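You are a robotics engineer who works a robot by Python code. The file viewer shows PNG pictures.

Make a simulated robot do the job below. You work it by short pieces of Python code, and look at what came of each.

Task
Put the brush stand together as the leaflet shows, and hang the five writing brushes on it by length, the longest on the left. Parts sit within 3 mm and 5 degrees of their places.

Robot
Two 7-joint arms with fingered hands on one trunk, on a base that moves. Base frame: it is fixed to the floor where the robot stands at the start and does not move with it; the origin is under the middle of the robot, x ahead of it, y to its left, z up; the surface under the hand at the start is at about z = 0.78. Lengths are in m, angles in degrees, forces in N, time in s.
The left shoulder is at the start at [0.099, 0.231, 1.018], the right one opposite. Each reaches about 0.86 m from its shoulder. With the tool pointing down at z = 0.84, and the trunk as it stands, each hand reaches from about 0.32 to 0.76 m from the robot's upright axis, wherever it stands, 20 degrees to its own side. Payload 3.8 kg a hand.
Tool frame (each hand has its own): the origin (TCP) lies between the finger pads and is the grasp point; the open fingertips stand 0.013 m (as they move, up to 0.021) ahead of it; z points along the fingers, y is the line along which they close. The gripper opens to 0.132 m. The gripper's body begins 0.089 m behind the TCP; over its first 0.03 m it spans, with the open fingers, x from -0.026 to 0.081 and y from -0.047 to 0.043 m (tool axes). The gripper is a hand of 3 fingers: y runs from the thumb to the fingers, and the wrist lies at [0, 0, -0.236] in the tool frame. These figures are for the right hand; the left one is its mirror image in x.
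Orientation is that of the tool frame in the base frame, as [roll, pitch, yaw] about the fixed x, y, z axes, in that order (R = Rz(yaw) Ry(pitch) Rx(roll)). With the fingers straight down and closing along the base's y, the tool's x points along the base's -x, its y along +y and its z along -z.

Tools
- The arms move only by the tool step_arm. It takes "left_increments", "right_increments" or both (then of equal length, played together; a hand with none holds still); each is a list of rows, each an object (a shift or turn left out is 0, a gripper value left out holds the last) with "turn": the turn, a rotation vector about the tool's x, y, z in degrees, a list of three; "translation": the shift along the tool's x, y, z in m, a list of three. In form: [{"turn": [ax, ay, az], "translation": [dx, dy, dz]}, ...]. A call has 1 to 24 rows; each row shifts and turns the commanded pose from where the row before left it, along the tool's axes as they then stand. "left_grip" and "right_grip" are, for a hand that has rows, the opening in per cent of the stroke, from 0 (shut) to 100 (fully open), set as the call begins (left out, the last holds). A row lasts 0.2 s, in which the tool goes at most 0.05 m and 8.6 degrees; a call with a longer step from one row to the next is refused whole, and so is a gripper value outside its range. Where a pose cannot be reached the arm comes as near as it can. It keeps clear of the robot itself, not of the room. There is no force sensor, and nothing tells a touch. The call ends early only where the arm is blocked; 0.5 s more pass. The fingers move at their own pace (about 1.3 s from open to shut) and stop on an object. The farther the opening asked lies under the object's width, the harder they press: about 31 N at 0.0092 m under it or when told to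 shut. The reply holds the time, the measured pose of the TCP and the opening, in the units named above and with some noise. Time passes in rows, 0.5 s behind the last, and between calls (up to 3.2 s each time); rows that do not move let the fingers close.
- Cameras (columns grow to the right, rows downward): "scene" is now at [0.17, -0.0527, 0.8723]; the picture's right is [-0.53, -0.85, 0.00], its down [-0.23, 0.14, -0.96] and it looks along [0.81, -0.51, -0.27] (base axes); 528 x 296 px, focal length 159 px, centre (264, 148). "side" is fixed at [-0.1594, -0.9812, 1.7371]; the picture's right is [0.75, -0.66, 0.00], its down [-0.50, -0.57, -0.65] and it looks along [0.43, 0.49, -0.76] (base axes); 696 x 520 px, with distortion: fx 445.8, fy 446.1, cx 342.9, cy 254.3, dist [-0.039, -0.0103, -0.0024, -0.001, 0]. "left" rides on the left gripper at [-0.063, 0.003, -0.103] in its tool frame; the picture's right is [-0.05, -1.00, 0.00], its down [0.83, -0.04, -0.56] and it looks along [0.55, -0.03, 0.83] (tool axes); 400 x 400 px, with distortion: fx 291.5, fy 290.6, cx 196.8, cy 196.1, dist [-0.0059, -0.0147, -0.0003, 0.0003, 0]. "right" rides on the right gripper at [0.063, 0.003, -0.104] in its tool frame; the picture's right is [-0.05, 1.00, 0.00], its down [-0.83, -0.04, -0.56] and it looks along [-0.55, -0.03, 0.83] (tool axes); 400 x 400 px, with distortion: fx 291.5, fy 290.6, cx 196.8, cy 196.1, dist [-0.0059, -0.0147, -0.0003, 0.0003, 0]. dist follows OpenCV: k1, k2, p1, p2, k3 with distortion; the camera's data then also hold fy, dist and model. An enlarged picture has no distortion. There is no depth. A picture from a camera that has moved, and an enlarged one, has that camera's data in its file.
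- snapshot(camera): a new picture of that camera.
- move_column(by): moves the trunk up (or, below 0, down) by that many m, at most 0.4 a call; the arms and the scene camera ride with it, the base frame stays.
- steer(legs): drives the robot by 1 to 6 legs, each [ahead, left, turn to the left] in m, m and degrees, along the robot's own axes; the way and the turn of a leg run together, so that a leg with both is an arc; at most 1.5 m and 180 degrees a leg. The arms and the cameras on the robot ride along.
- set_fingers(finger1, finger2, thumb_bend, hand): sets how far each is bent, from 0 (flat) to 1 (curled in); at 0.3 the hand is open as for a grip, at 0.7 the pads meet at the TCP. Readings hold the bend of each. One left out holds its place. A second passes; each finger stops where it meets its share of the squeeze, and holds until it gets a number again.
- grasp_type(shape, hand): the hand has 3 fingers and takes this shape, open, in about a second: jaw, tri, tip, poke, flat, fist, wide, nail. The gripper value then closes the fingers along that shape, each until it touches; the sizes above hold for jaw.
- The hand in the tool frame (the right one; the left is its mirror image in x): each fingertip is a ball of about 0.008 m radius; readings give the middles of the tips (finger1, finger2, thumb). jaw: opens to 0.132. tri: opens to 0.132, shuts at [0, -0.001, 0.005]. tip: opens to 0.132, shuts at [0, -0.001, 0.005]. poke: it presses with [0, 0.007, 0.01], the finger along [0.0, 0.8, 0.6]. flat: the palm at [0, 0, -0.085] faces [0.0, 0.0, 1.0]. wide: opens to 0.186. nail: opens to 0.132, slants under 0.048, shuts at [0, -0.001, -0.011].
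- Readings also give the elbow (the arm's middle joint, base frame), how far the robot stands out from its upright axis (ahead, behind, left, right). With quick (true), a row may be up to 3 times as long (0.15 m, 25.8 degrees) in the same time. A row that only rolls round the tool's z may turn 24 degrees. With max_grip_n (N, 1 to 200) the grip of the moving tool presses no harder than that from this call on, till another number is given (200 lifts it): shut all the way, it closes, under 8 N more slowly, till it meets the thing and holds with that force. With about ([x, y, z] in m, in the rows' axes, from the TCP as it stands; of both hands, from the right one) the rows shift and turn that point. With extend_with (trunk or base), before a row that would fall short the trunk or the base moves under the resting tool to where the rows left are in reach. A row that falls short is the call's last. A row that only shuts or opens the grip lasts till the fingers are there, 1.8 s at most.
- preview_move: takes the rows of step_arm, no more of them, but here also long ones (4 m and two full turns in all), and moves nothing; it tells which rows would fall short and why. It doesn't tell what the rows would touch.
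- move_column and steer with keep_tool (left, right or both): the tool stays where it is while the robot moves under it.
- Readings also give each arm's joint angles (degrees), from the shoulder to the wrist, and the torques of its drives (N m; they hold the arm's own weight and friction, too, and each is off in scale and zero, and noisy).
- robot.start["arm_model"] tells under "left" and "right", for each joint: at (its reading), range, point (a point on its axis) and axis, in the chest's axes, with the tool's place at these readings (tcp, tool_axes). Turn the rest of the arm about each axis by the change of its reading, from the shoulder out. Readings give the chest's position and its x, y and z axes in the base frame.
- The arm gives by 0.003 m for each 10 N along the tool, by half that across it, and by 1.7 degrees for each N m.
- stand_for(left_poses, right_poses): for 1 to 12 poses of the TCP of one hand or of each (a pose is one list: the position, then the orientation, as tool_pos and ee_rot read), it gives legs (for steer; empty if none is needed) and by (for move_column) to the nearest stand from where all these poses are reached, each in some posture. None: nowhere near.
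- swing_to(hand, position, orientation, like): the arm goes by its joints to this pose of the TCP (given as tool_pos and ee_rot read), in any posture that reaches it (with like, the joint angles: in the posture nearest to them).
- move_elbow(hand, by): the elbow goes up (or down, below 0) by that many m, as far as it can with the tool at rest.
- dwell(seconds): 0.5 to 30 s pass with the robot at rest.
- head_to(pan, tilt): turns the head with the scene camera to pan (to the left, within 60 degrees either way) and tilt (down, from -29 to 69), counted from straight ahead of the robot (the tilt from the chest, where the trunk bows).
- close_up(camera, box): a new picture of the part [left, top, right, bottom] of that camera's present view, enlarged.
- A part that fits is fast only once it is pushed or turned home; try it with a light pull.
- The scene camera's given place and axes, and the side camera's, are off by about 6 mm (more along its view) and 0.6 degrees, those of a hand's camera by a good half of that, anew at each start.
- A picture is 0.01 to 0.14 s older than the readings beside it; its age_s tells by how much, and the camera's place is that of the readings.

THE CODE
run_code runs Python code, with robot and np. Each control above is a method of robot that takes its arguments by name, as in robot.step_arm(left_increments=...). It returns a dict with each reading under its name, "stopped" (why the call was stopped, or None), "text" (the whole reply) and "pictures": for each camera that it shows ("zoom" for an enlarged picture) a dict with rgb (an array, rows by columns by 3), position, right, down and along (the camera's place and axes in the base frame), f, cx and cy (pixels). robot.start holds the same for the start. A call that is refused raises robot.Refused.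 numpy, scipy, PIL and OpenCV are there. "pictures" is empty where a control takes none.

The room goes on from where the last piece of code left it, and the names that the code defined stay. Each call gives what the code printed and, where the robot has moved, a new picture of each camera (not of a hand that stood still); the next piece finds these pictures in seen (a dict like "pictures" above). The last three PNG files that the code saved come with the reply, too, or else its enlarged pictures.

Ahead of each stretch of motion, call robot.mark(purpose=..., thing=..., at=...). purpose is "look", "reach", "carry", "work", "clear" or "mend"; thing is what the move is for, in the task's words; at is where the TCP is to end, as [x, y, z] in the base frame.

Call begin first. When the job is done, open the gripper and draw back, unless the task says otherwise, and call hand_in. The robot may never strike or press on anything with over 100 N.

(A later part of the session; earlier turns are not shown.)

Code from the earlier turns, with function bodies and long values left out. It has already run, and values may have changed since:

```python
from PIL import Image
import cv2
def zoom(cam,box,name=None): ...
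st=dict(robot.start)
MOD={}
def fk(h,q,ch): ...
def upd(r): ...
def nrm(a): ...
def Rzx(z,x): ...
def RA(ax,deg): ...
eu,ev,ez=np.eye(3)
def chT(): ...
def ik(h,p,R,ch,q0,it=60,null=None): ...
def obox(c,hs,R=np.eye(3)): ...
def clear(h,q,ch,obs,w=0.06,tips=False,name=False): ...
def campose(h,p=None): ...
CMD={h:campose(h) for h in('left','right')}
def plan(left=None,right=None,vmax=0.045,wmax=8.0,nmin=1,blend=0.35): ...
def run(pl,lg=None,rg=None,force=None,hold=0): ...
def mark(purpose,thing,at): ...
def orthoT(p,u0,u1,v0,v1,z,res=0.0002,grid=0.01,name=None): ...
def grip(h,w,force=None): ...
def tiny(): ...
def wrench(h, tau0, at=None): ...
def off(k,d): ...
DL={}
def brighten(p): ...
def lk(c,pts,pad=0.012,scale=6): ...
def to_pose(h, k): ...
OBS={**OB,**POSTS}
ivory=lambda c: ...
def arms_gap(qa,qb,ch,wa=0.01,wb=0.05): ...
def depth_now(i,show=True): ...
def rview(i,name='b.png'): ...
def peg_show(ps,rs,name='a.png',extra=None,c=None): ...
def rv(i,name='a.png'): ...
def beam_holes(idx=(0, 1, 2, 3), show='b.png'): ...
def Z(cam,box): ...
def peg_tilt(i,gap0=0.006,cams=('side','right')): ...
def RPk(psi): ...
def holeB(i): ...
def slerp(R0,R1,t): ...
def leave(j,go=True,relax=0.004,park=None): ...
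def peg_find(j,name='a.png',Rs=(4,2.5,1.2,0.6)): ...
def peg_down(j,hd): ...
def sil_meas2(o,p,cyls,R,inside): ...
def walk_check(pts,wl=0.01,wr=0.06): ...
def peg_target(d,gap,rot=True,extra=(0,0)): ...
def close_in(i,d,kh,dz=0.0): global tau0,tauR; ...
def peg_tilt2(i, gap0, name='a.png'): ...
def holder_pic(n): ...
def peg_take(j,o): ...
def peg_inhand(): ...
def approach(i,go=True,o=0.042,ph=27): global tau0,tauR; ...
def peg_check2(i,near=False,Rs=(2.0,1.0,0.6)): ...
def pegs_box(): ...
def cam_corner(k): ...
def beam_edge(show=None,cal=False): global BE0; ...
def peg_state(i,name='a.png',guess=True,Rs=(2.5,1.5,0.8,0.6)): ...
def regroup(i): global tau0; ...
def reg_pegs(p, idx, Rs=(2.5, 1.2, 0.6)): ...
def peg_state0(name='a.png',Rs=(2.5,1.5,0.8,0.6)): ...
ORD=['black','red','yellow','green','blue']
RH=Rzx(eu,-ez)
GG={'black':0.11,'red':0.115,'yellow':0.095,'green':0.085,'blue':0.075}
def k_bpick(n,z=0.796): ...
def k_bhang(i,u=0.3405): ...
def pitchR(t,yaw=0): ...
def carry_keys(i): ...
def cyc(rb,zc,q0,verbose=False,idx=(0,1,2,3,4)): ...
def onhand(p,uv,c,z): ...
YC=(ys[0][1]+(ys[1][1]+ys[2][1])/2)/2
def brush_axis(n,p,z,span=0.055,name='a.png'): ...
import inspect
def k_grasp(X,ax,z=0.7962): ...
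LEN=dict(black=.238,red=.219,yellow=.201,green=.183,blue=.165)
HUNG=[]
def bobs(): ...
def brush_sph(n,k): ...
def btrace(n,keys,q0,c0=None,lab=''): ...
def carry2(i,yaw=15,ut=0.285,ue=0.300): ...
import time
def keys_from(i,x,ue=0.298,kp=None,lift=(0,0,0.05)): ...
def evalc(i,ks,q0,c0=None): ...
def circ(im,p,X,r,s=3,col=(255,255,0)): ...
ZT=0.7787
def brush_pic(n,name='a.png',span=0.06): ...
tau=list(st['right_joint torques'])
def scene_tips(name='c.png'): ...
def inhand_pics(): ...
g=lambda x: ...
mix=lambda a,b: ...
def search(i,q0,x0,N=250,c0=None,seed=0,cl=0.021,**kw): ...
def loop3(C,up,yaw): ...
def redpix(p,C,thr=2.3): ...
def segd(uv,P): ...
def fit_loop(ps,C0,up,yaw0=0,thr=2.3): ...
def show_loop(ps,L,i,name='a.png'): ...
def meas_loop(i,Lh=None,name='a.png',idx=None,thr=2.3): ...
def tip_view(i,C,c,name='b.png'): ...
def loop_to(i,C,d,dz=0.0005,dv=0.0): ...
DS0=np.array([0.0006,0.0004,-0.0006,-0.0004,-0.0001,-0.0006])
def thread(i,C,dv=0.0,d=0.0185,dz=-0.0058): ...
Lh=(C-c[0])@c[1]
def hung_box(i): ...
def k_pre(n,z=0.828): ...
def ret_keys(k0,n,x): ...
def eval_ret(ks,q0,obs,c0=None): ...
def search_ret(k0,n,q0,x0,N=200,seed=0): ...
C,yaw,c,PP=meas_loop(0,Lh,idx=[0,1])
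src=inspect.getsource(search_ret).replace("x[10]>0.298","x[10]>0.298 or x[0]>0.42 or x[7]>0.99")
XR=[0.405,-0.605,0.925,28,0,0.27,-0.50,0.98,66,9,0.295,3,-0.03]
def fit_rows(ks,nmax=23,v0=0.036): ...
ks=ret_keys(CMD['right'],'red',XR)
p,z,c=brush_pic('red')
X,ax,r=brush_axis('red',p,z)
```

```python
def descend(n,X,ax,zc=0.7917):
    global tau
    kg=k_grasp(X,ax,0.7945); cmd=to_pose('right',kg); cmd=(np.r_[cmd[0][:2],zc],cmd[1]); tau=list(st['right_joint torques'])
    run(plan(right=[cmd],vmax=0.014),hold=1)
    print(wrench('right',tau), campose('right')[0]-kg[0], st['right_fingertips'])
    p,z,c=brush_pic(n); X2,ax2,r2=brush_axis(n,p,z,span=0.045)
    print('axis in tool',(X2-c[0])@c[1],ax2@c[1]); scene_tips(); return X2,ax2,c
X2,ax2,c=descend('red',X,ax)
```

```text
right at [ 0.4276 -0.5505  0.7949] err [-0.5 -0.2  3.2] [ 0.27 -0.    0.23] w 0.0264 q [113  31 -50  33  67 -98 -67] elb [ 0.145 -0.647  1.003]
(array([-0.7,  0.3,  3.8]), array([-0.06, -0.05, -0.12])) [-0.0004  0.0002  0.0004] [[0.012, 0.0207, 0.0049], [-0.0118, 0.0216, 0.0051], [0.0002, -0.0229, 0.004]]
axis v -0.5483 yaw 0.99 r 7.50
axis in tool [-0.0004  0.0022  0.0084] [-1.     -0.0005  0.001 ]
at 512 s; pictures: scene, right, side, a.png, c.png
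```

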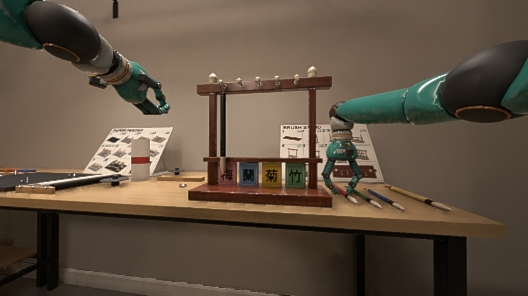

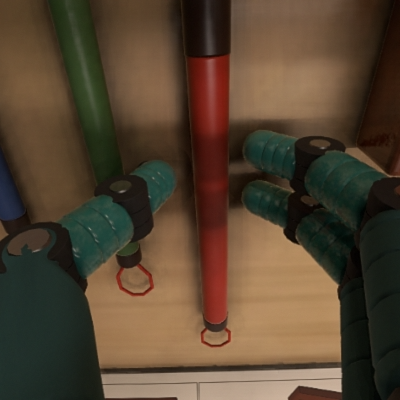

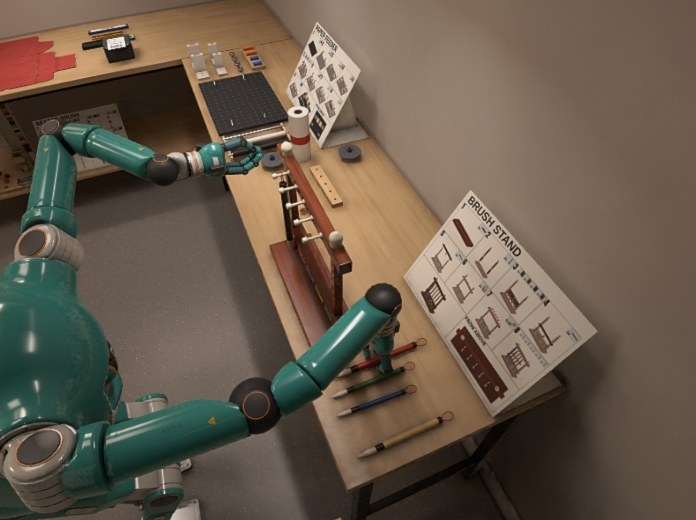

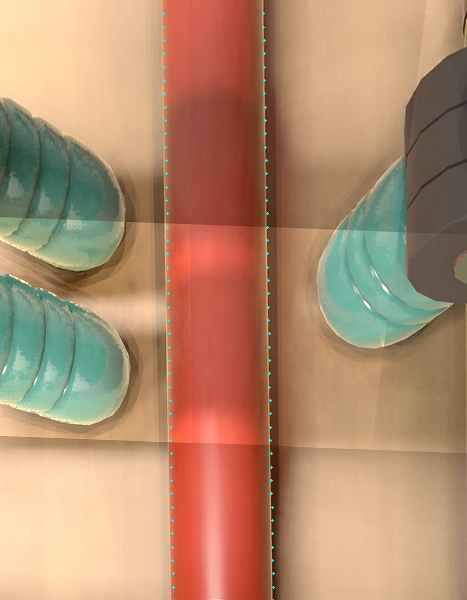

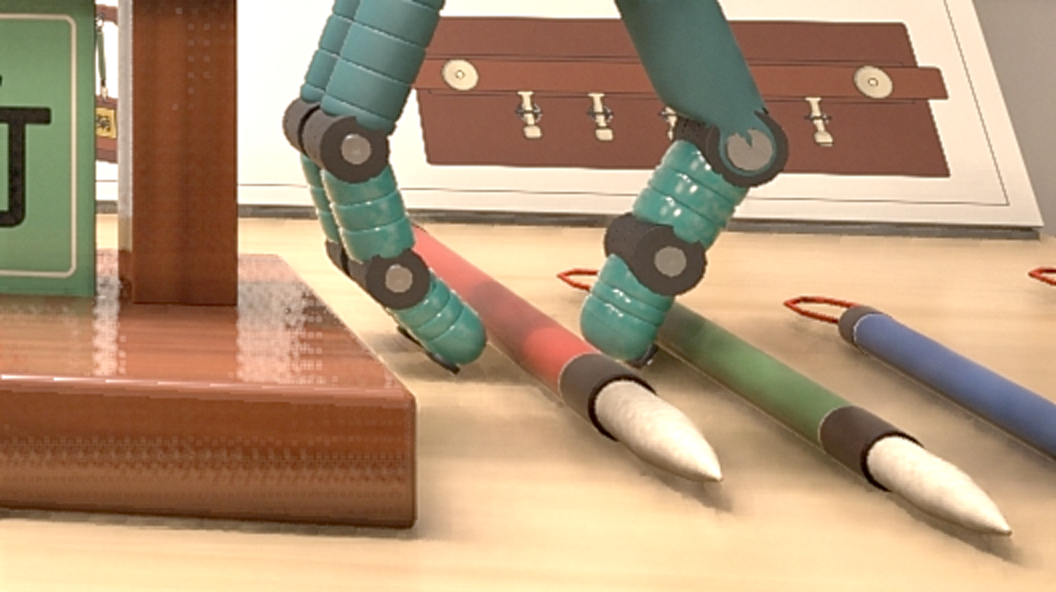

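```python
def pinch_lift(i,force=3):
    grip('right',0.0,force=force); print(wrench('right',tau))
    mark('carry',ORD[i]+' brush',k_bhang(i)[0])
    run(plan(right=[off(CMD['right'],(0,0,0.012))],vmax=0.004))
    print(st['right_fingertips'],st['right_bend']); scene_tips('b.png')
    Image.fromarray(np.hstack([g(a) for a in inhand_pics()])).save('a.png')
pinch_lift(1)
```

```text
right at [ 0.4285 -0.5523  0.795 ] err [ 0.3 -2.   3.3] [-0.19 -0.21  0.29] w 0.011 q [113  31 -50  34  67 -98 -67] elb [ 0.147 -0.645  1.004]
   tips [[0.0118, 0.0146, 0.0061], [-0.0121, 0.0144, 0.0061], [-0.0002, -0.0161, 0.0046]]
(array([-0.1, -1.3,  4.4]), array([-0.16, -0.14, -0.06]))
right at [ 0.4267 -0.5496  0.8055] err [-1.4  0.7  1.8] [ 0.04 -0.11  0.18] w 0.0009 q [114  32 -49  34  67 -99 -67] elb [ 0.146 -0.649  1.002]
[[0.0124, 0.0093, 0.0048], [-0.0119, 0.0095, 0.0052], [0.0001, -0.0095, 0.0037]] [0.69, 0.69, 0.7]
at 514 s; pictures: scene, right, side, b.png, a.png
```

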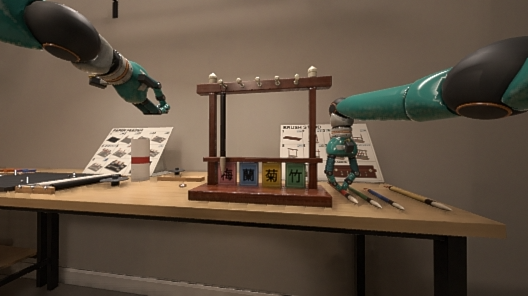

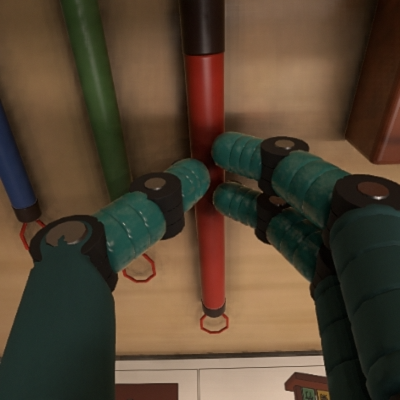

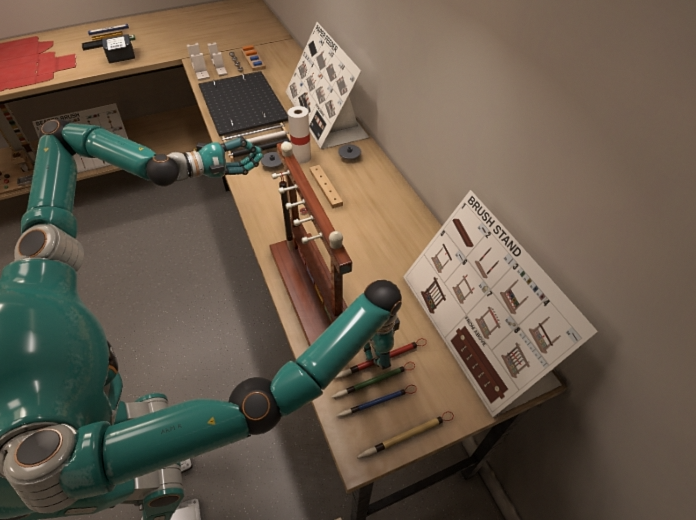

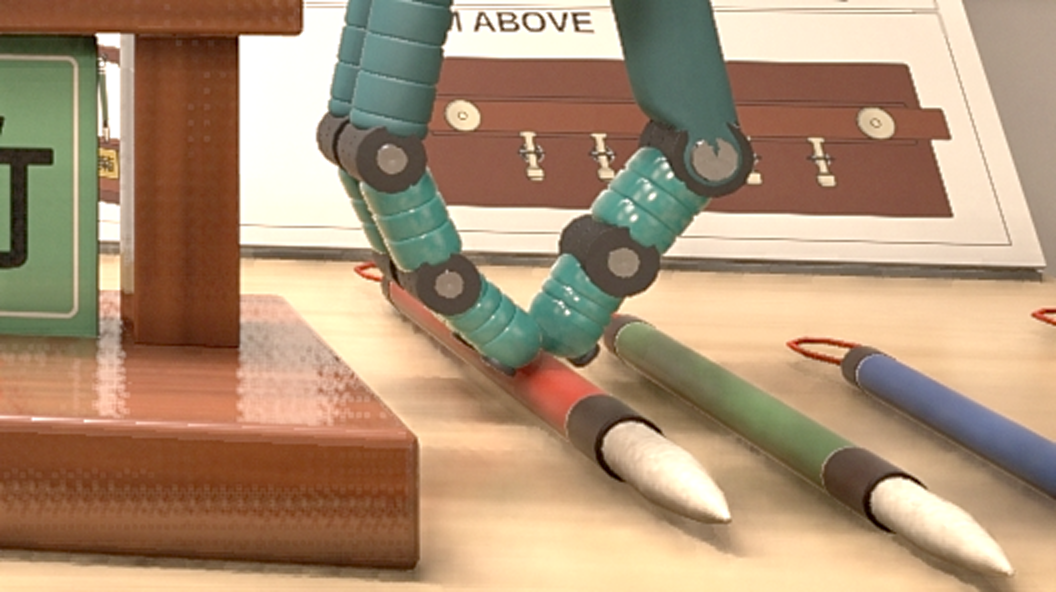

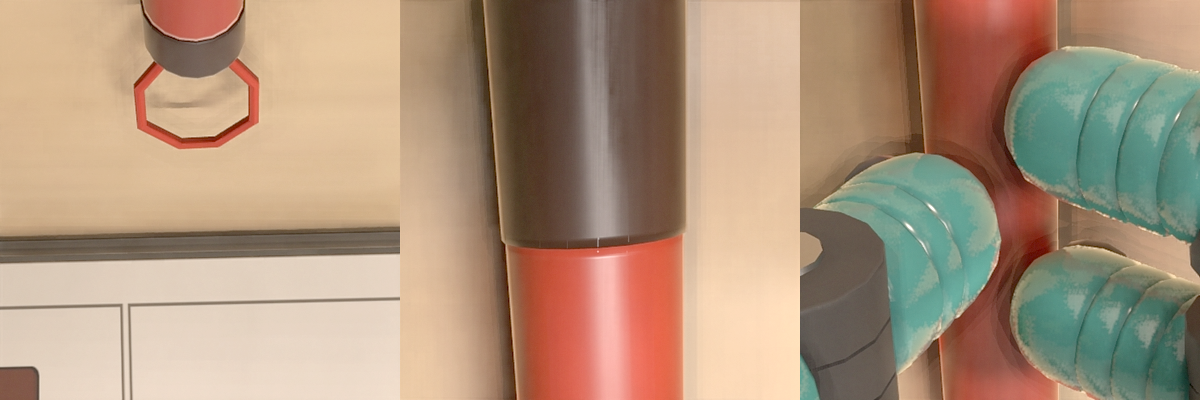

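```python
c=campose('right')
s=robot.snapshot(camera='right')['pictures']['right']; s['cam']='right'
pz=lk('right',[(0.36,-0.47,0.78),(0.46,-0.47,0.81),(0.36,-0.62,0.78),(0.46,-0.62,0.78)],0.003,scale=3)
im=orthoT(brighten(pz),0.37,0.47,-0.62,-0.46,ZT+0.0065,res=0.0002,grid=0.01); Image.fromarray(im).save('a.png')
im=orthoT(brighten(pz),0.37,0.47,-0.54,-0.46,ZT+0.0285,res=0.0002,grid=0.01); Image.fromarray(im).save('b.png')
def k_nail(X,ax,rho,r,b=None):
    # TCP pose at which the lower nail stands on the table and the brush lies in the hand's middle plane
    b=b or r+0.0105; R=RA(ax,-rho)@Rzx(-ez,-ax); s_=np.sin(np.radians(abs(rho)))
    hM=0.01095*np.cos(np.radians(rho))+(b-0.003)*s_; za=r+0.0005; d=(hM-za)/np.cos(np.radians(rho))
    A=np.r_[X[:2],ZT+za]; return (A-R[:,2]*d+R[:,2]*0.0117-R[:,1]*YC,R),d
a=nrm(np.array([1,0.0173,0])); q0=st['right_joint angles']; ch=chT()
for u in(0.436,0.443):
    for rho in(9,):
        k,d=k_nail(np.array([u,-0.5483+0.0173*(u-0.428)]),a,rho,0.0073); print(k[0].round(4),k[1][:,2].round(3),round(d*1000,1))
        for dz in(0,0.015,0.03,0.05):
            q,e=ik('right',k[0]+(0,0,dz),k[1],ch,np.array(q0,float),it=60); print('  ',dz,q.round(),np.round(np.linalg.norm(fk('right',q,ch)[0]-k[0]-(0,0,dz))*1000,1),clear('right',q,ch,{n:OBS[n] for n in('stand_beam','postR','caps','stand_low')},0.03,name=True))
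print(MOD['right']['lim'])
```

```text
[ 0.436  -0.5507  0.7805] [ 0.003 -0.156 -0.988] 5.4
   0 [118.  21. -55.  14.  61. -94. -74.] 0.1 (np.float64(0.017635592605841188), 'postR')
   0.015 [120.  21. -55.  14.  62. -96. -74.] 0.1 (np.float64(0.017802348778696818), 'postR')
   0.03 [122.  21. -55.  12.  62. -96. -75.] 0.1 (np.float64(0.009802318701350198), 'stand_beam')
   0.05 [124.  21. -56.  11.  62. -98. -76.] 0.5 (np.float64(-0.006425848596296552), 'stand_beam')
[ 0.443  -0.5506  0.7805] [ 0.003 -0.156 -0.988] 5.4
   0 [121.  17. -58.   4.  64. -91. -78.] 6.2 (np.float64(0.015537860613568912), 'postR')
   0.015 [122.  17. -58.   4.  64. -92. -78.] 6.1 (np.float64(0.015584731773841981), 'postR')
   0.03 [124.  18. -58.   4.  64. -94. -79.] 6.4 (np.float64(0.007885593290892064), 'stand_beam')
   0.05 [126.  18. -59.   3.  64. -95. -79.] 7.6 (np.float64(-0.008439122825547228), 'stand_beam')
[[ -66.  170.]
 [ -23.  147.]
 [-147.  147.]
 [   2.  144.]
 [-164.  164.]
 [-115.  115.]
 [-172.  172.]]
at 514 s; pictures: a.png, b.png
```

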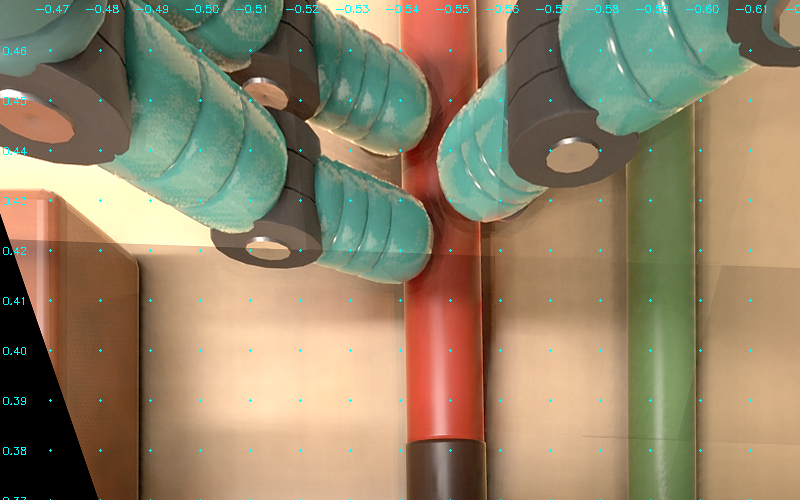

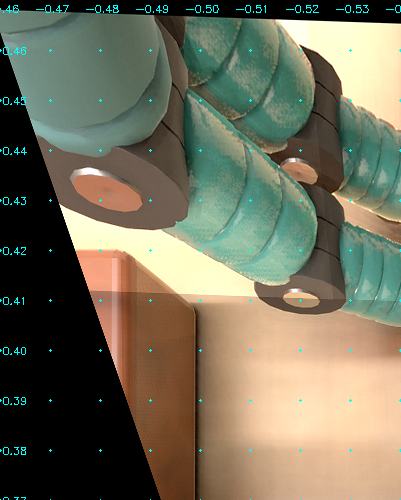

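```python
ky=k_pre('yellow',0.835); k0=CMD['right']
ks=[off(k0,(0,-0.003,0.022)),(np.array([0.422,-0.62,0.842]),k0[1]),ky]
cs,mg,jump,nr,Q=eval_ret(ks,st['right_joint angles'],OBS); print(round(mg),round(jump),nr,[(round(c[0]*1000),c[1][:7]) for c in cs],Q[-1].round())
mark('reach','yellow brush',k_bpick('yellow',0.779)[0])
run(plan(right=ks,vmax=0.04))
r_=upd(robot.grasp_type(shape='nail',hand='right'))
run(plan(right=[k_pre('yellow',0.818)],vmax=0.004,nmin=6),rg=0.022,force=5,hold=1)
print(st['right_fingertips'])
p,z,c=brush_pic('yellow'); X,ax,r=brush_axis('yellow',p,z)
print('axis in tool',(X-c[0])@c[1],ax@c[1])
def scene_tips(name='c.png',dz=0.0):
    c=campose('right'); pz=lk('scene',[c[0]+np.array([0,y,z+dz]) for z in(0.03,-0.025) for y in(-0.05,0.05)],0.003,scale=6)
    Image.fromarray(cv2.resize(brighten(pz)['rgb'],None,fx=2,fy=2,interpolation=cv2.INTER_CUBIC)).save(name); return pz
scene_tips()
```

```text
11 6 6 [(13, 'lying'), (24, 'lying'), (29, 'lying'), (26, 'lying'), (24, 'lying'), (23, 'lying')] [ 108.   53.  -46.   43.   70. -103.  -80.]
right at [ 0.4112 -0.7343  0.8372] err [-0.8 -1.3  2.2] [ 0.15 -0.13  0.27] w 0.0001 q [ 109   53  -48   43   72 -103  -80] elb [ 0.122 -0.765  1.016]
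right at [ 0.4119 -0.7318  0.821 ] err [-0.2  1.3  3. ] [ 0.07 -0.08  0.25] w 0.0267 q [ 107   53  -48   43   72 -102  -80] elb [ 0.121 -0.765  1.006]
[[0.0118, 0.0204, -0.0116], [-0.0118, 0.02, -0.0111], [-0.0001, -0.0283, -0.0125]]
axis v -0.7302 yaw 0.82 r 7.10
axis in tool [-0.0001  0.0015  0.0353] [-0.9999 -0.0123  0.0015]
at 519 s; pictures: scene, right, side, a.png, c.png
```

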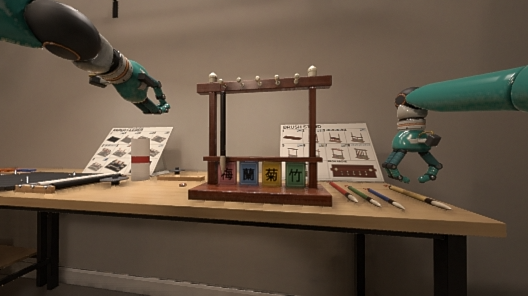

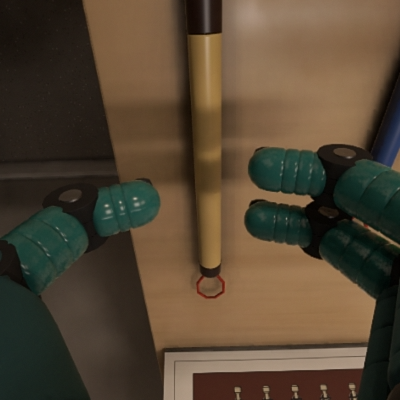

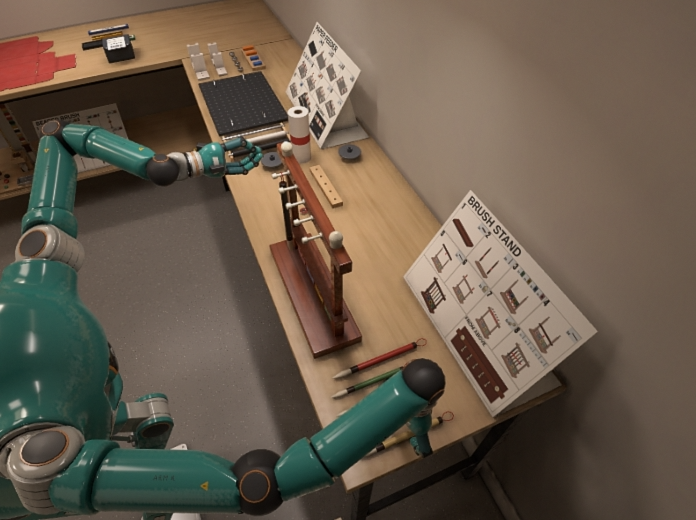

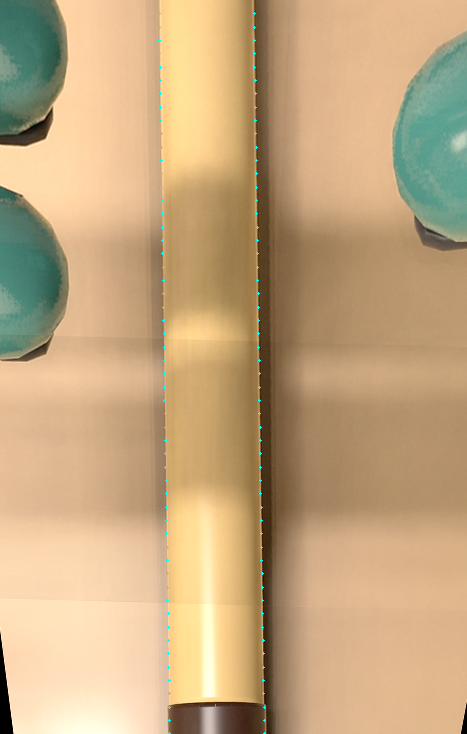

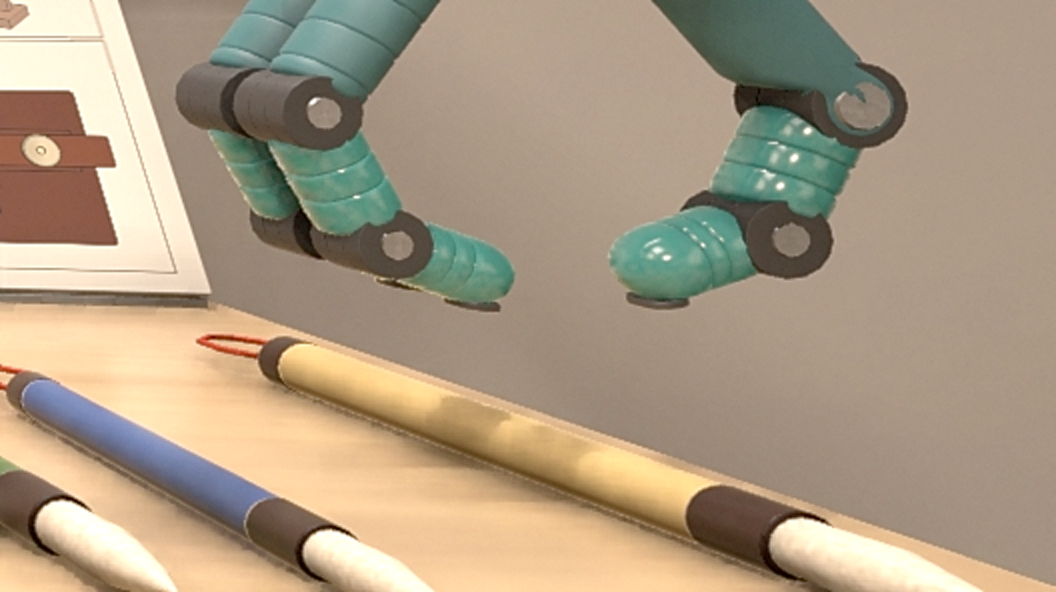

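```python
def descend_n(n,X,ax,r,rho=0.0,press=0.0030,vmax=0.014):
    global tau
    kg,d=k_nail(X,ax,rho,r); cmd=to_pose('right',kg); cmd=(np.r_[cmd[0][:2],kg[0][2]-press],cmd[1]); tau=list(st['right_joint torques']); print('goal',kg[0].round(4),'d %.1f'%(d*1000))
    run(plan(right=[cmd],vmax=vmax),hold=1)
    print(wrench('right',tau), campose('right')[0]-kg[0], st['right_fingertips'])
    p,z,c=brush_pic(n); X2,ax2,r2=brush_axis(n,p,z,span=0.045)
    print('axis in tool',(X2-c[0])@c[1],ax2@c[1]); scene_tips(dz=0.016); return X2,ax2,c
X2,ax2,c=descend_n('yellow',X,ax,0.0068)
```

```text
goal [ 0.412  -0.7318  0.7779] d 3.7
right at [ 0.4124 -0.7334  0.7772] err [ 0.2 -0.3  2.2] [ 0.11 -0.15 -0.09] w 0.0227 q [103  52 -47  44  71 -98 -79] elb [ 0.118 -0.766  0.982]
(array([ 0.5, -0.6,  1.2]), array([-0.02,  0.1 ,  0.01])) [ 0.0003 -0.0016 -0.0008] [[0.0114, 0.0188, -0.0103], [-0.0116, 0.0186, -0.0108], [-0.0001, -0.0196, -0.0116]]
axis v -0.7307 yaw 0.82 r 7.20
axis in tool [ 0.0003  0.0027 -0.0085] [-1.      0.0059  0.0011]
at 520 s; pictures: scene, right, side, a.png, c.png
```

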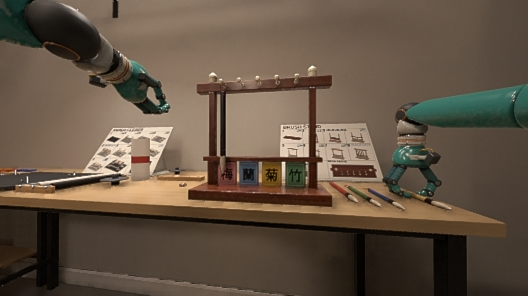

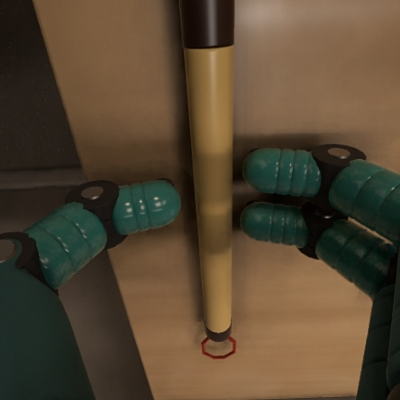

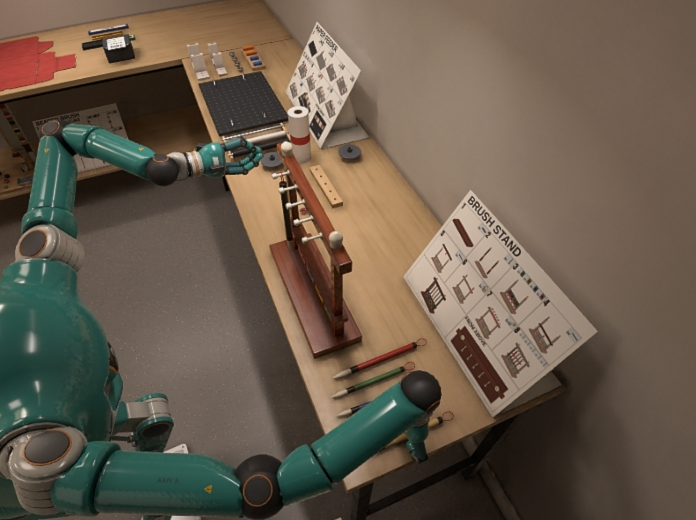

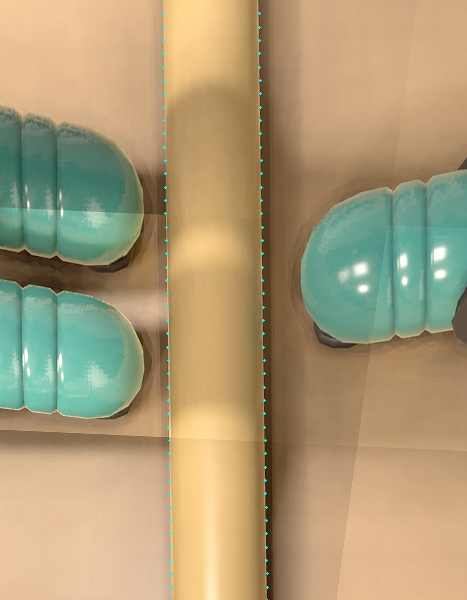

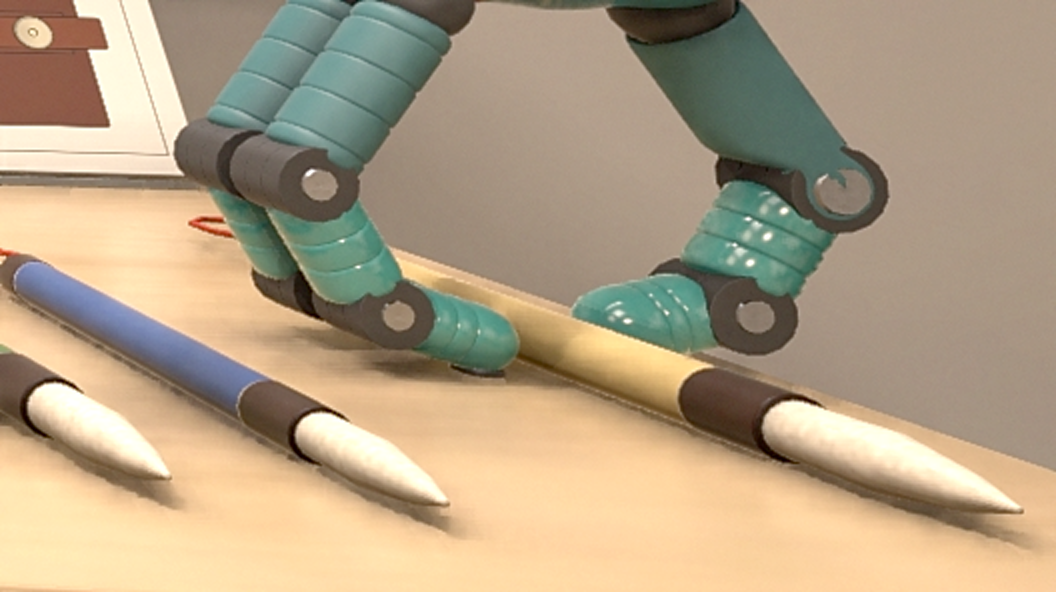

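```python
run(plan(right=[off(CMD['right'],(0,0.0012,-0.0005))]))
def pinch_lift_n(i,force=5,dirn=None):
    grip('right',0.0,force=force); print(wrench('right',tau)); scene_tips('c.png',dz=0.016)
    mark('carry',ORD[i]+' brush',k_bhang(i)[0])
    dv=-CMD['right'][1][:,2]*0.016
    run(plan(right=[off(CMD['right'],dv)],vmax=0.0035))
    print(st['right_fingertips'],st['right_bend']); scene_tips('b.png',dz=0.012)
    Image.fromarray(np.hstack([g(zoom('right',b)['rgb']) for b in([170,300,260,390],[160,0,250,90],[150,130,280,260])])).save('a.png')
pinch_lift_n(2)
```

```text
right at [ 0.412  -0.7315  0.7762] err [-0.2  0.4  1.7] [ 0.12 -0.13 -0.09] w 0.0226 q [103  52 -47  44  71 -98 -78] elb [ 0.118 -0.766  0.982]
right at [ 0.4123 -0.7316  0.7767] err [0.1 0.2 2.3] [ 0.13 -0.2  -0.08] w 0.0115 q [103  52 -47  44  71 -98 -78] elb [ 0.116 -0.766  0.987]
   tips [[0.0115, 0.0132, -0.0109], [-0.0118, 0.0129, -0.0111], [0.0006, -0.0158, -0.0117]]
(array([ 0.3, -0.2,  3. ]), array([ 0.11,  0.03, -0.02]))
right at [ 0.4112 -0.7323  0.793 ] err [-1.  -0.5  2.6] [ 0.22 -0.27 -0.11] w 0.0102 q [104  52 -47  44  71 -99 -78] elb [ 0.115 -0.766  0.988]
[[0.0125, 0.0121, -0.0108], [-0.0118, 0.0119, -0.0114], [0.0, -0.0148, -0.0114]] [0.73, 0.73, 0.56]
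at 523 s; pictures: scene, right, side, c.png, b.png, a.png
```

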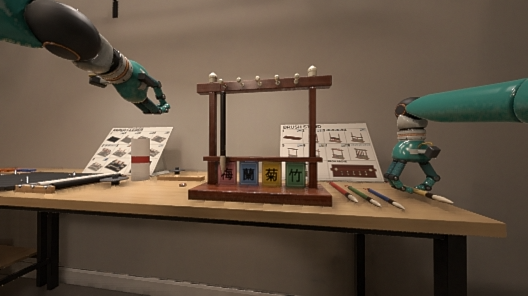

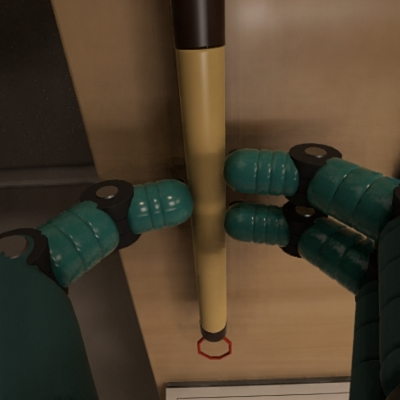

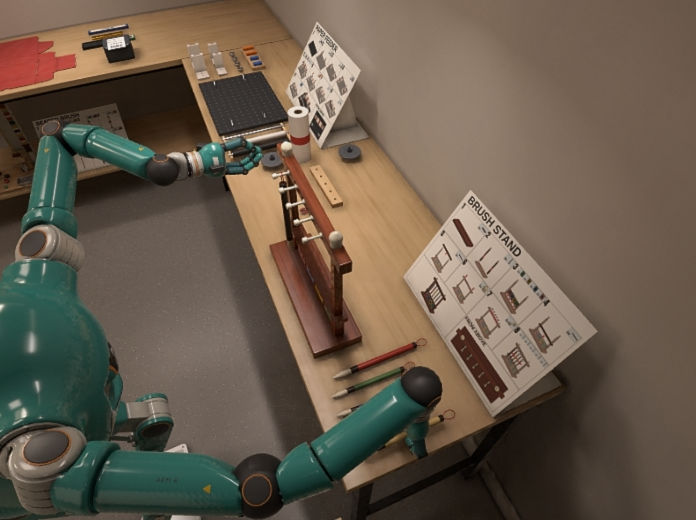

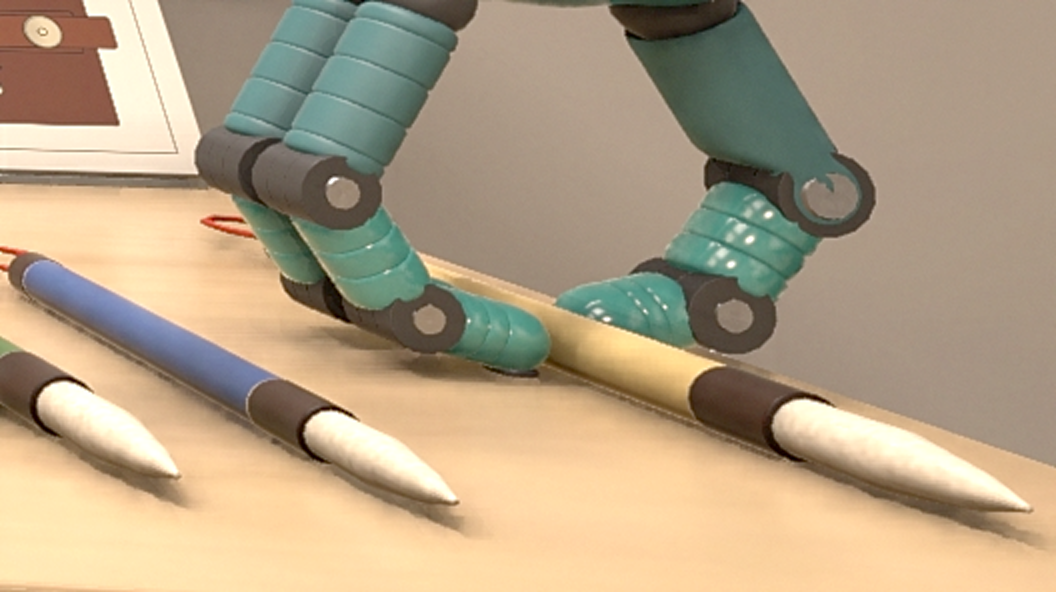

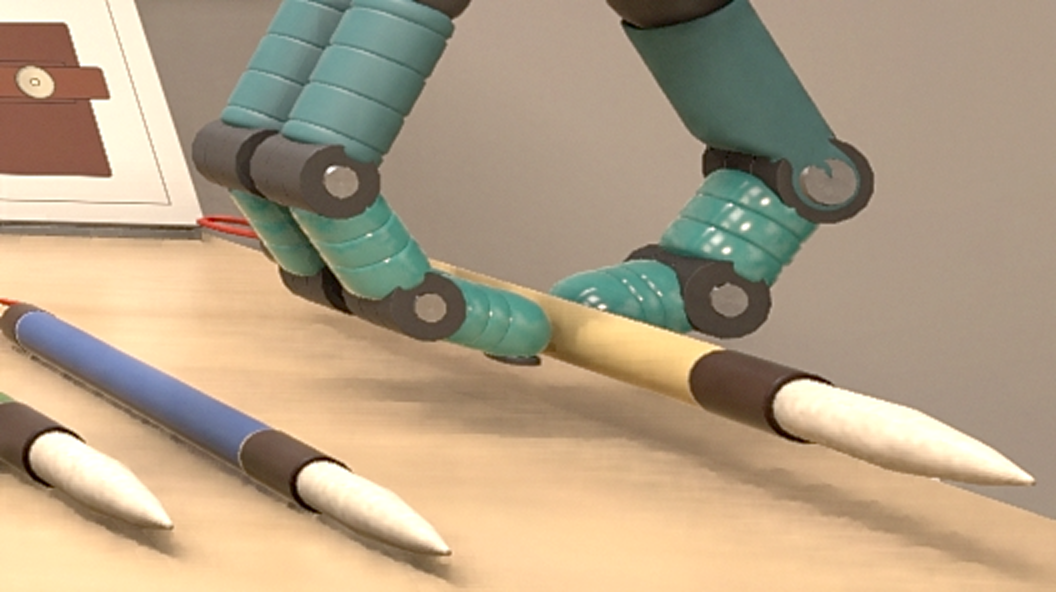

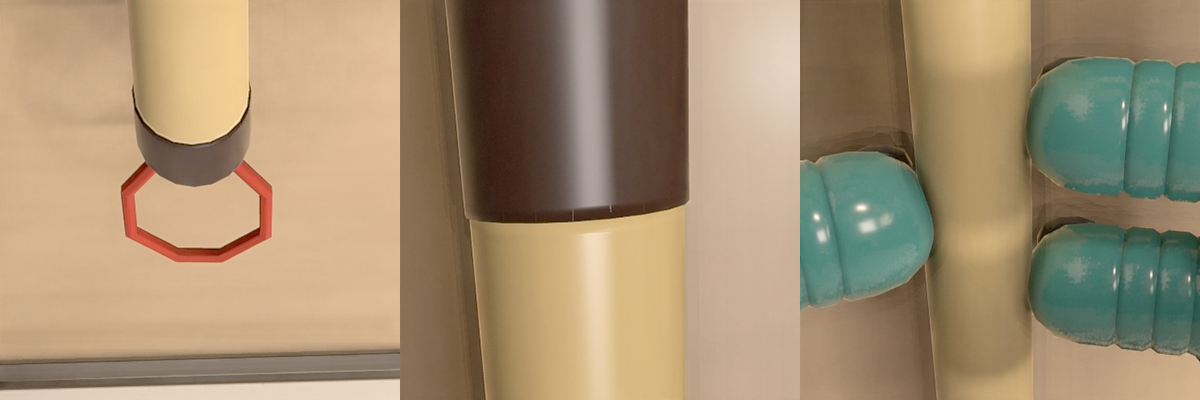

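```python
ZB=-0.0075
def brush_sph(n,k):
    xs=np.arange(-GG[n]-0.028,LEN[n]-GG[n]+0.001,0.01); P=k[0]+np.outer(xs,k[1][:,0])+ZB*k[1][:,2]; return np.c_[P,np.full(len(xs),0.009)]
def k_prehang(i,d=0.050,yaw=0.0,yb=0.0):
    R=RA(ez,yaw)@RH; L=holeB(i)-eu*d; return (L-R@np.array([-GG[ORD[i]]-0.0155,yb,ZB]),R)
def keys_from(i,x,kp=None,lift=(0,0,0.035),yaw=0.0,yb=0.0):
    kp=kp or CMD['right']; kh=k_prehang(i,yaw=yaw,yb=yb); v=kh[0][1]; z=kh[0][2]
    ks=[off(kp,lift),(np.array(x[0:3]),pitchR(x[3],x[4])),(np.array([x[5],x[6],z+x[7]]),pitchR(x[8],x[9]))]
    if v>-0.37: ks.append((np.array([x[10],v-0.04,z]),pitchR(90,x[11])))
    return ks+[kh]
def search(i,q0,x0,N=220,c0=None,seed=0,cl=0.022,**kw):
    rng=np.random.default_rng(seed); sd=np.array([.012,.012,.010,5,4,.004,.012,.006,3,4,.003,3])
    def cost(x):
        if x[8]>90 or x[5]<0.283 or x[10]<0.283: return 1e9
        bs,mg,jump,n,Q=evalc(i,keys_from(i,x,**kw),q0,c0); ch=chT()
        ca=min(clear('right',q,ch,{k:OBS[k] for k in('stand_beam','postR','caps','pegrow','leaf')},0.03) for q in Q[3:])
        return max(0,cl-bs)*1000*0.8+max(0,0.03-ca)*600+max(0,3.5-mg)*1.5+max(0,jump-16)*0.3+n*0.25+0.02*abs(x[9])+0.02*abs(x[4])+0.004*np.abs(np.diff(Q,axis=0)).sum()+30*abs(x[7])
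    x=np.array(x0,float); c=cost(x); t0=time.time()
    for it in range(N):
        y=x+sd*rng.normal(size=len(x))*(rng.random(len(x))<0.4); cy=cost(y)
        if cy<c: x,c=y,cy
        if time.time()-t0>45: break
    print(it,np.round(x,3).tolist(),round(c,2)); return x
OBS['lying']=obox((0.425,-0.595,0.79),(0.137,0.058,0.007))
q0=st['right_joint angles']
x2=search(2,q0,[0.385,-0.69,0.94,33,-5,0.286,-0.50,-0.02,84,2,0.288,8])
Q=btrace('yellow',keys_from(2,x2),q0)
tiny()
```

```text
219 [0.41, -0.676, 0.958, 23.671, -1.131, 0.29, -0.504, -0.0, 79.784, -2.546, 0.285, 12.323] 6.33
 18 rows; arm 64 lying 0 ; brush [(87, 'lying'), (103, 'lying'), (111, 'lying'), (108, 'lying'), (102, 'lying'), (93, 'stand'), (61, 'stand'), (36, 'stand'), (24, 'stand'), (40, 'stand'), (37, 'pegro'), (23, 'pegro'), (29, 'pegro'), (23, 'pegro'), (9, 'pegro'), (3, 'pegro')]
   j4max 137.0 j6min -108.0 margin 7 jump 12.0 qend [ 112.   22.  -70.  107.  -10. -108.   -7.]
at 523 s; pictures: z.png
```

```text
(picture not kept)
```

```python
run(fit_rows(keys_from(2,x2),22),hold=1); print(st['right_fingertips'])
DL['side']=DS0.copy(); DL.pop('right',None)
C,yaw,c,PP=meas_loop(2,np.array([-GG['yellow']-0.0155,0,ZB]))
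pz=tip_view(2,C,c)
```

```text
right at [ 0.3149 -0.303   1.001 ] err [-0.6  1.2  2.5] [ 0.06 -0.2   0.46] w 0.0101 q [ 112   22  -70  107  -10 -107   -6] elb [ 0.142 -0.597  0.971]
[[0.0125, 0.0121, -0.0108], [-0.0118, 0.0119, -0.0114], [0.0, -0.0148, -0.0114]]
  cam on pegs 402 [ 2.8  2.5 -1.2] [-0.08 -0.06 -0.38]
  cam on pegs 139 [ 1.1 -2.1 -1.3] [0.07 0.28 0.33]
  loop [ 0.3049 -0.304   1.1054] yaw 2.5 [(605, 0.39), (614, 0.49)]
  loop from peg (u from face, v, z) mm [-53.1   0.1   1.4]  in hand [-104.5   -0.9   -9.6]
at 528 s; pictures: scene, right, side, a.png, b.png
```

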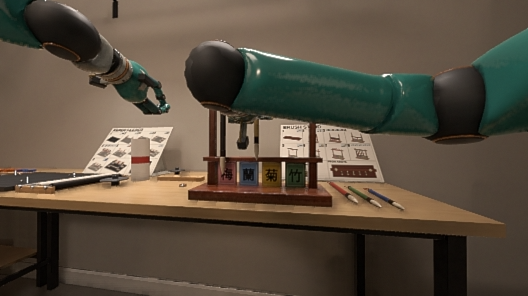

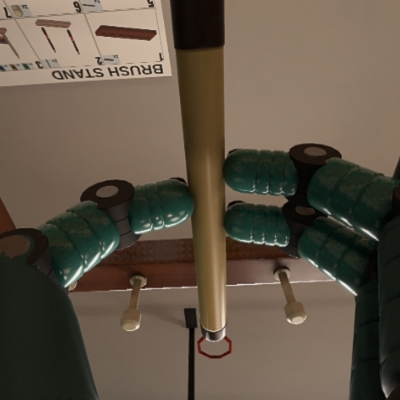

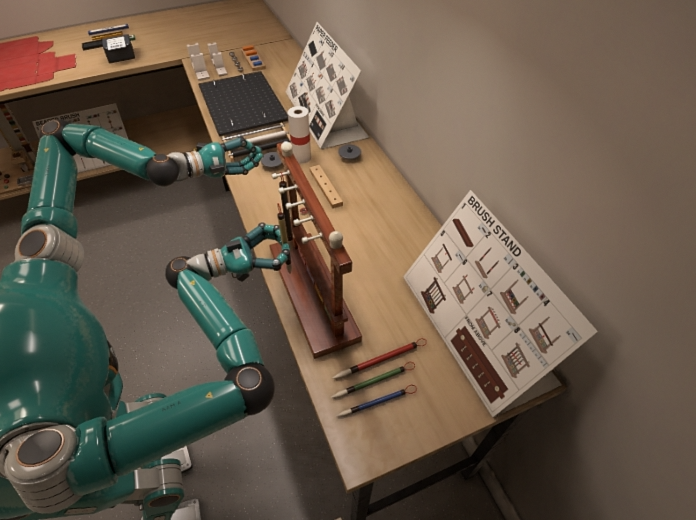

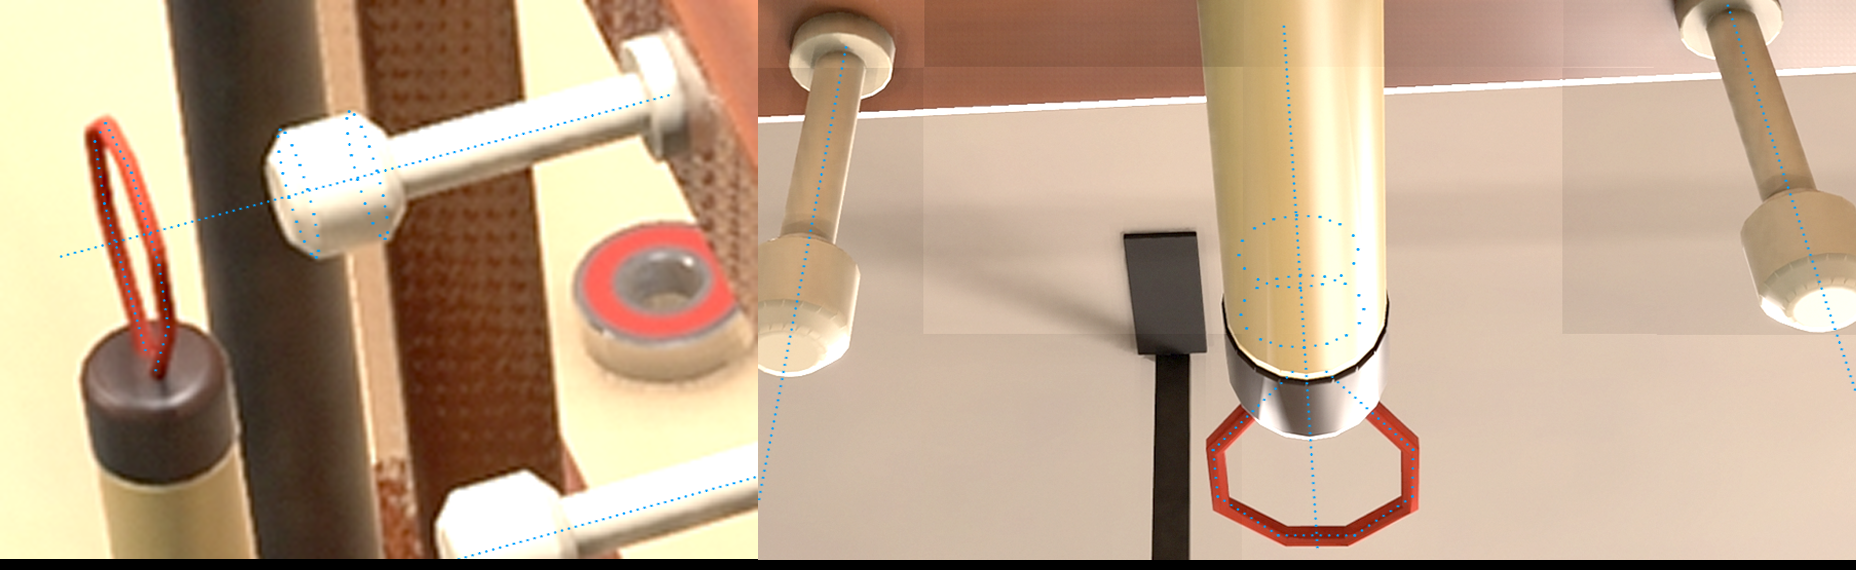

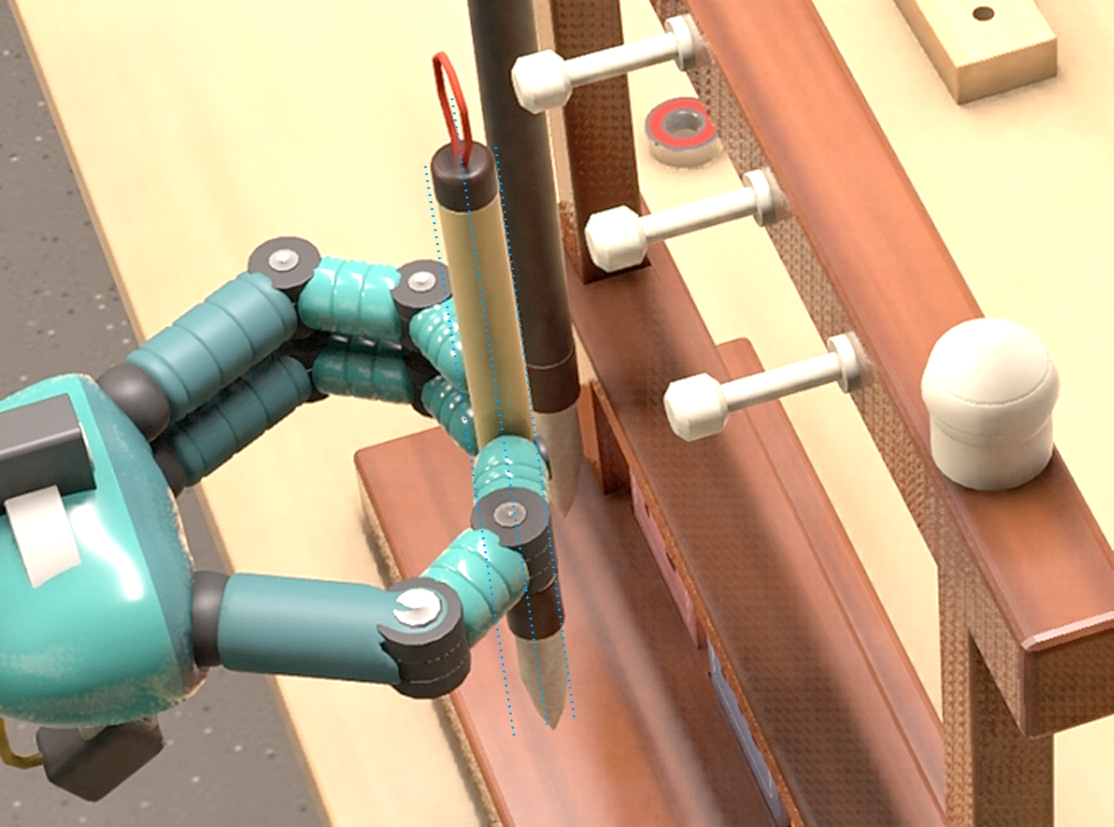

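```python
def approach(i,C,pitch=0.0,yaw=0.0,roll=0.0,d=0.042,dv=0.0):
    c=campose('right'); Q=RA(ev,pitch)@RA(ez,yaw)@RA(eu,roll); p,R=CMD['right']; arm=C-c[0]
    cmd=(p+loop_to(i,C,d,dv=dv)+arm-Q@arm,Q@R); run(plan(right=[cmd],vmax=0.008),hold=1)
Lh=(C-c[0])@c[1]
approach(2,C,pitch=0.8,yaw=-1.5)
DL['side']=DS0.copy(); C,yaw,c,PP=meas_loop(2,Lh)
```

```text
right at [ 0.3251 -0.3055  0.999 ] err [-0.  -1.   1.5] [ 0.01 -0.15  0.2 ] w 0.0101 q [ 112   22  -70  104   -9 -107   -7] elb [ 0.143 -0.591  0.97 ]
  cam on pegs 394 [2.2 2.  1. ] [-0.15 -0.03 -0.39]
  cam on pegs 138 [ 0.8 -1.2 -0.1] [0.09 0.41 0.33]
  loop [ 0.3165 -0.3049  1.105 ] yaw 0.9 [(805, 0.54), (621, 0.5)]
  loop from peg (u from face, v, z) mm [-41.5  -0.8   1. ]  in hand [-105.8    0.4   -9.8]
at 528 s; pictures: scene, right, side
```

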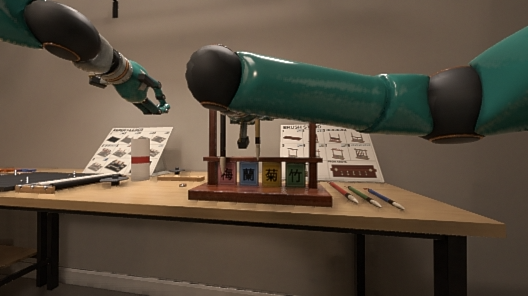

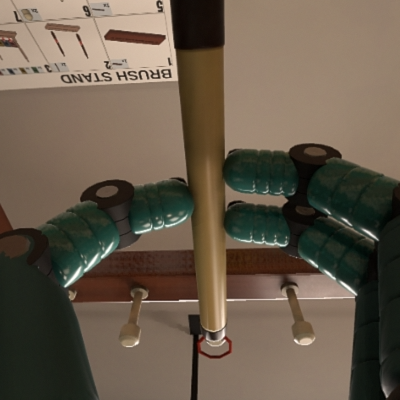

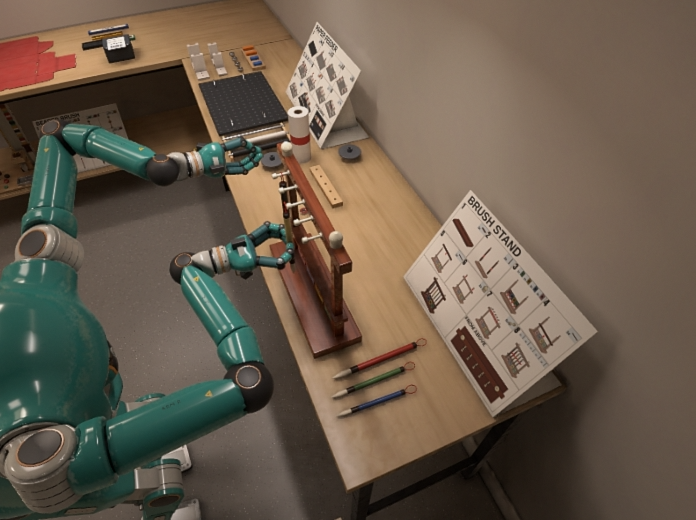

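```python
thread(2,C,dv=0.0,d=0.0187,dz=-0.0062)
Lh=(C-c[0])@c[1]; DL['side']=DS0.copy()
C,yaw,c,PP=meas_loop(2,Lh,name='a1.png',idx=[1,2,3])
pz=tip_view(2,C,c,'b1.png')
```

```text
right at [ 0.3477 -0.3027  0.9915] err [-0.2  1.1  1.2] [-0.06 -0.31  0.31] w 0.0101 q [ 112   22  -70  100   -9 -102   -6] elb [ 0.142 -0.593  0.969]
  cam on pegs 406 [ 2.9  2.  -0.7] [-0.08 -0.07 -0.38]
  cam on pegs 221 [ 1.3 -2.9  0.1] [0.13 0.42 0.38]
  loop [ 0.3396 -0.3037  1.0981] yaw 1.5 [(946, 0.76), (630, 0.46)]
  loop from peg (u from face, v, z) mm [-18.3   0.5  -5.9]  in hand [-106.6   -1.3   -8.9]
at 530 s; pictures: scene, right, side, a1.png, b1.png
```

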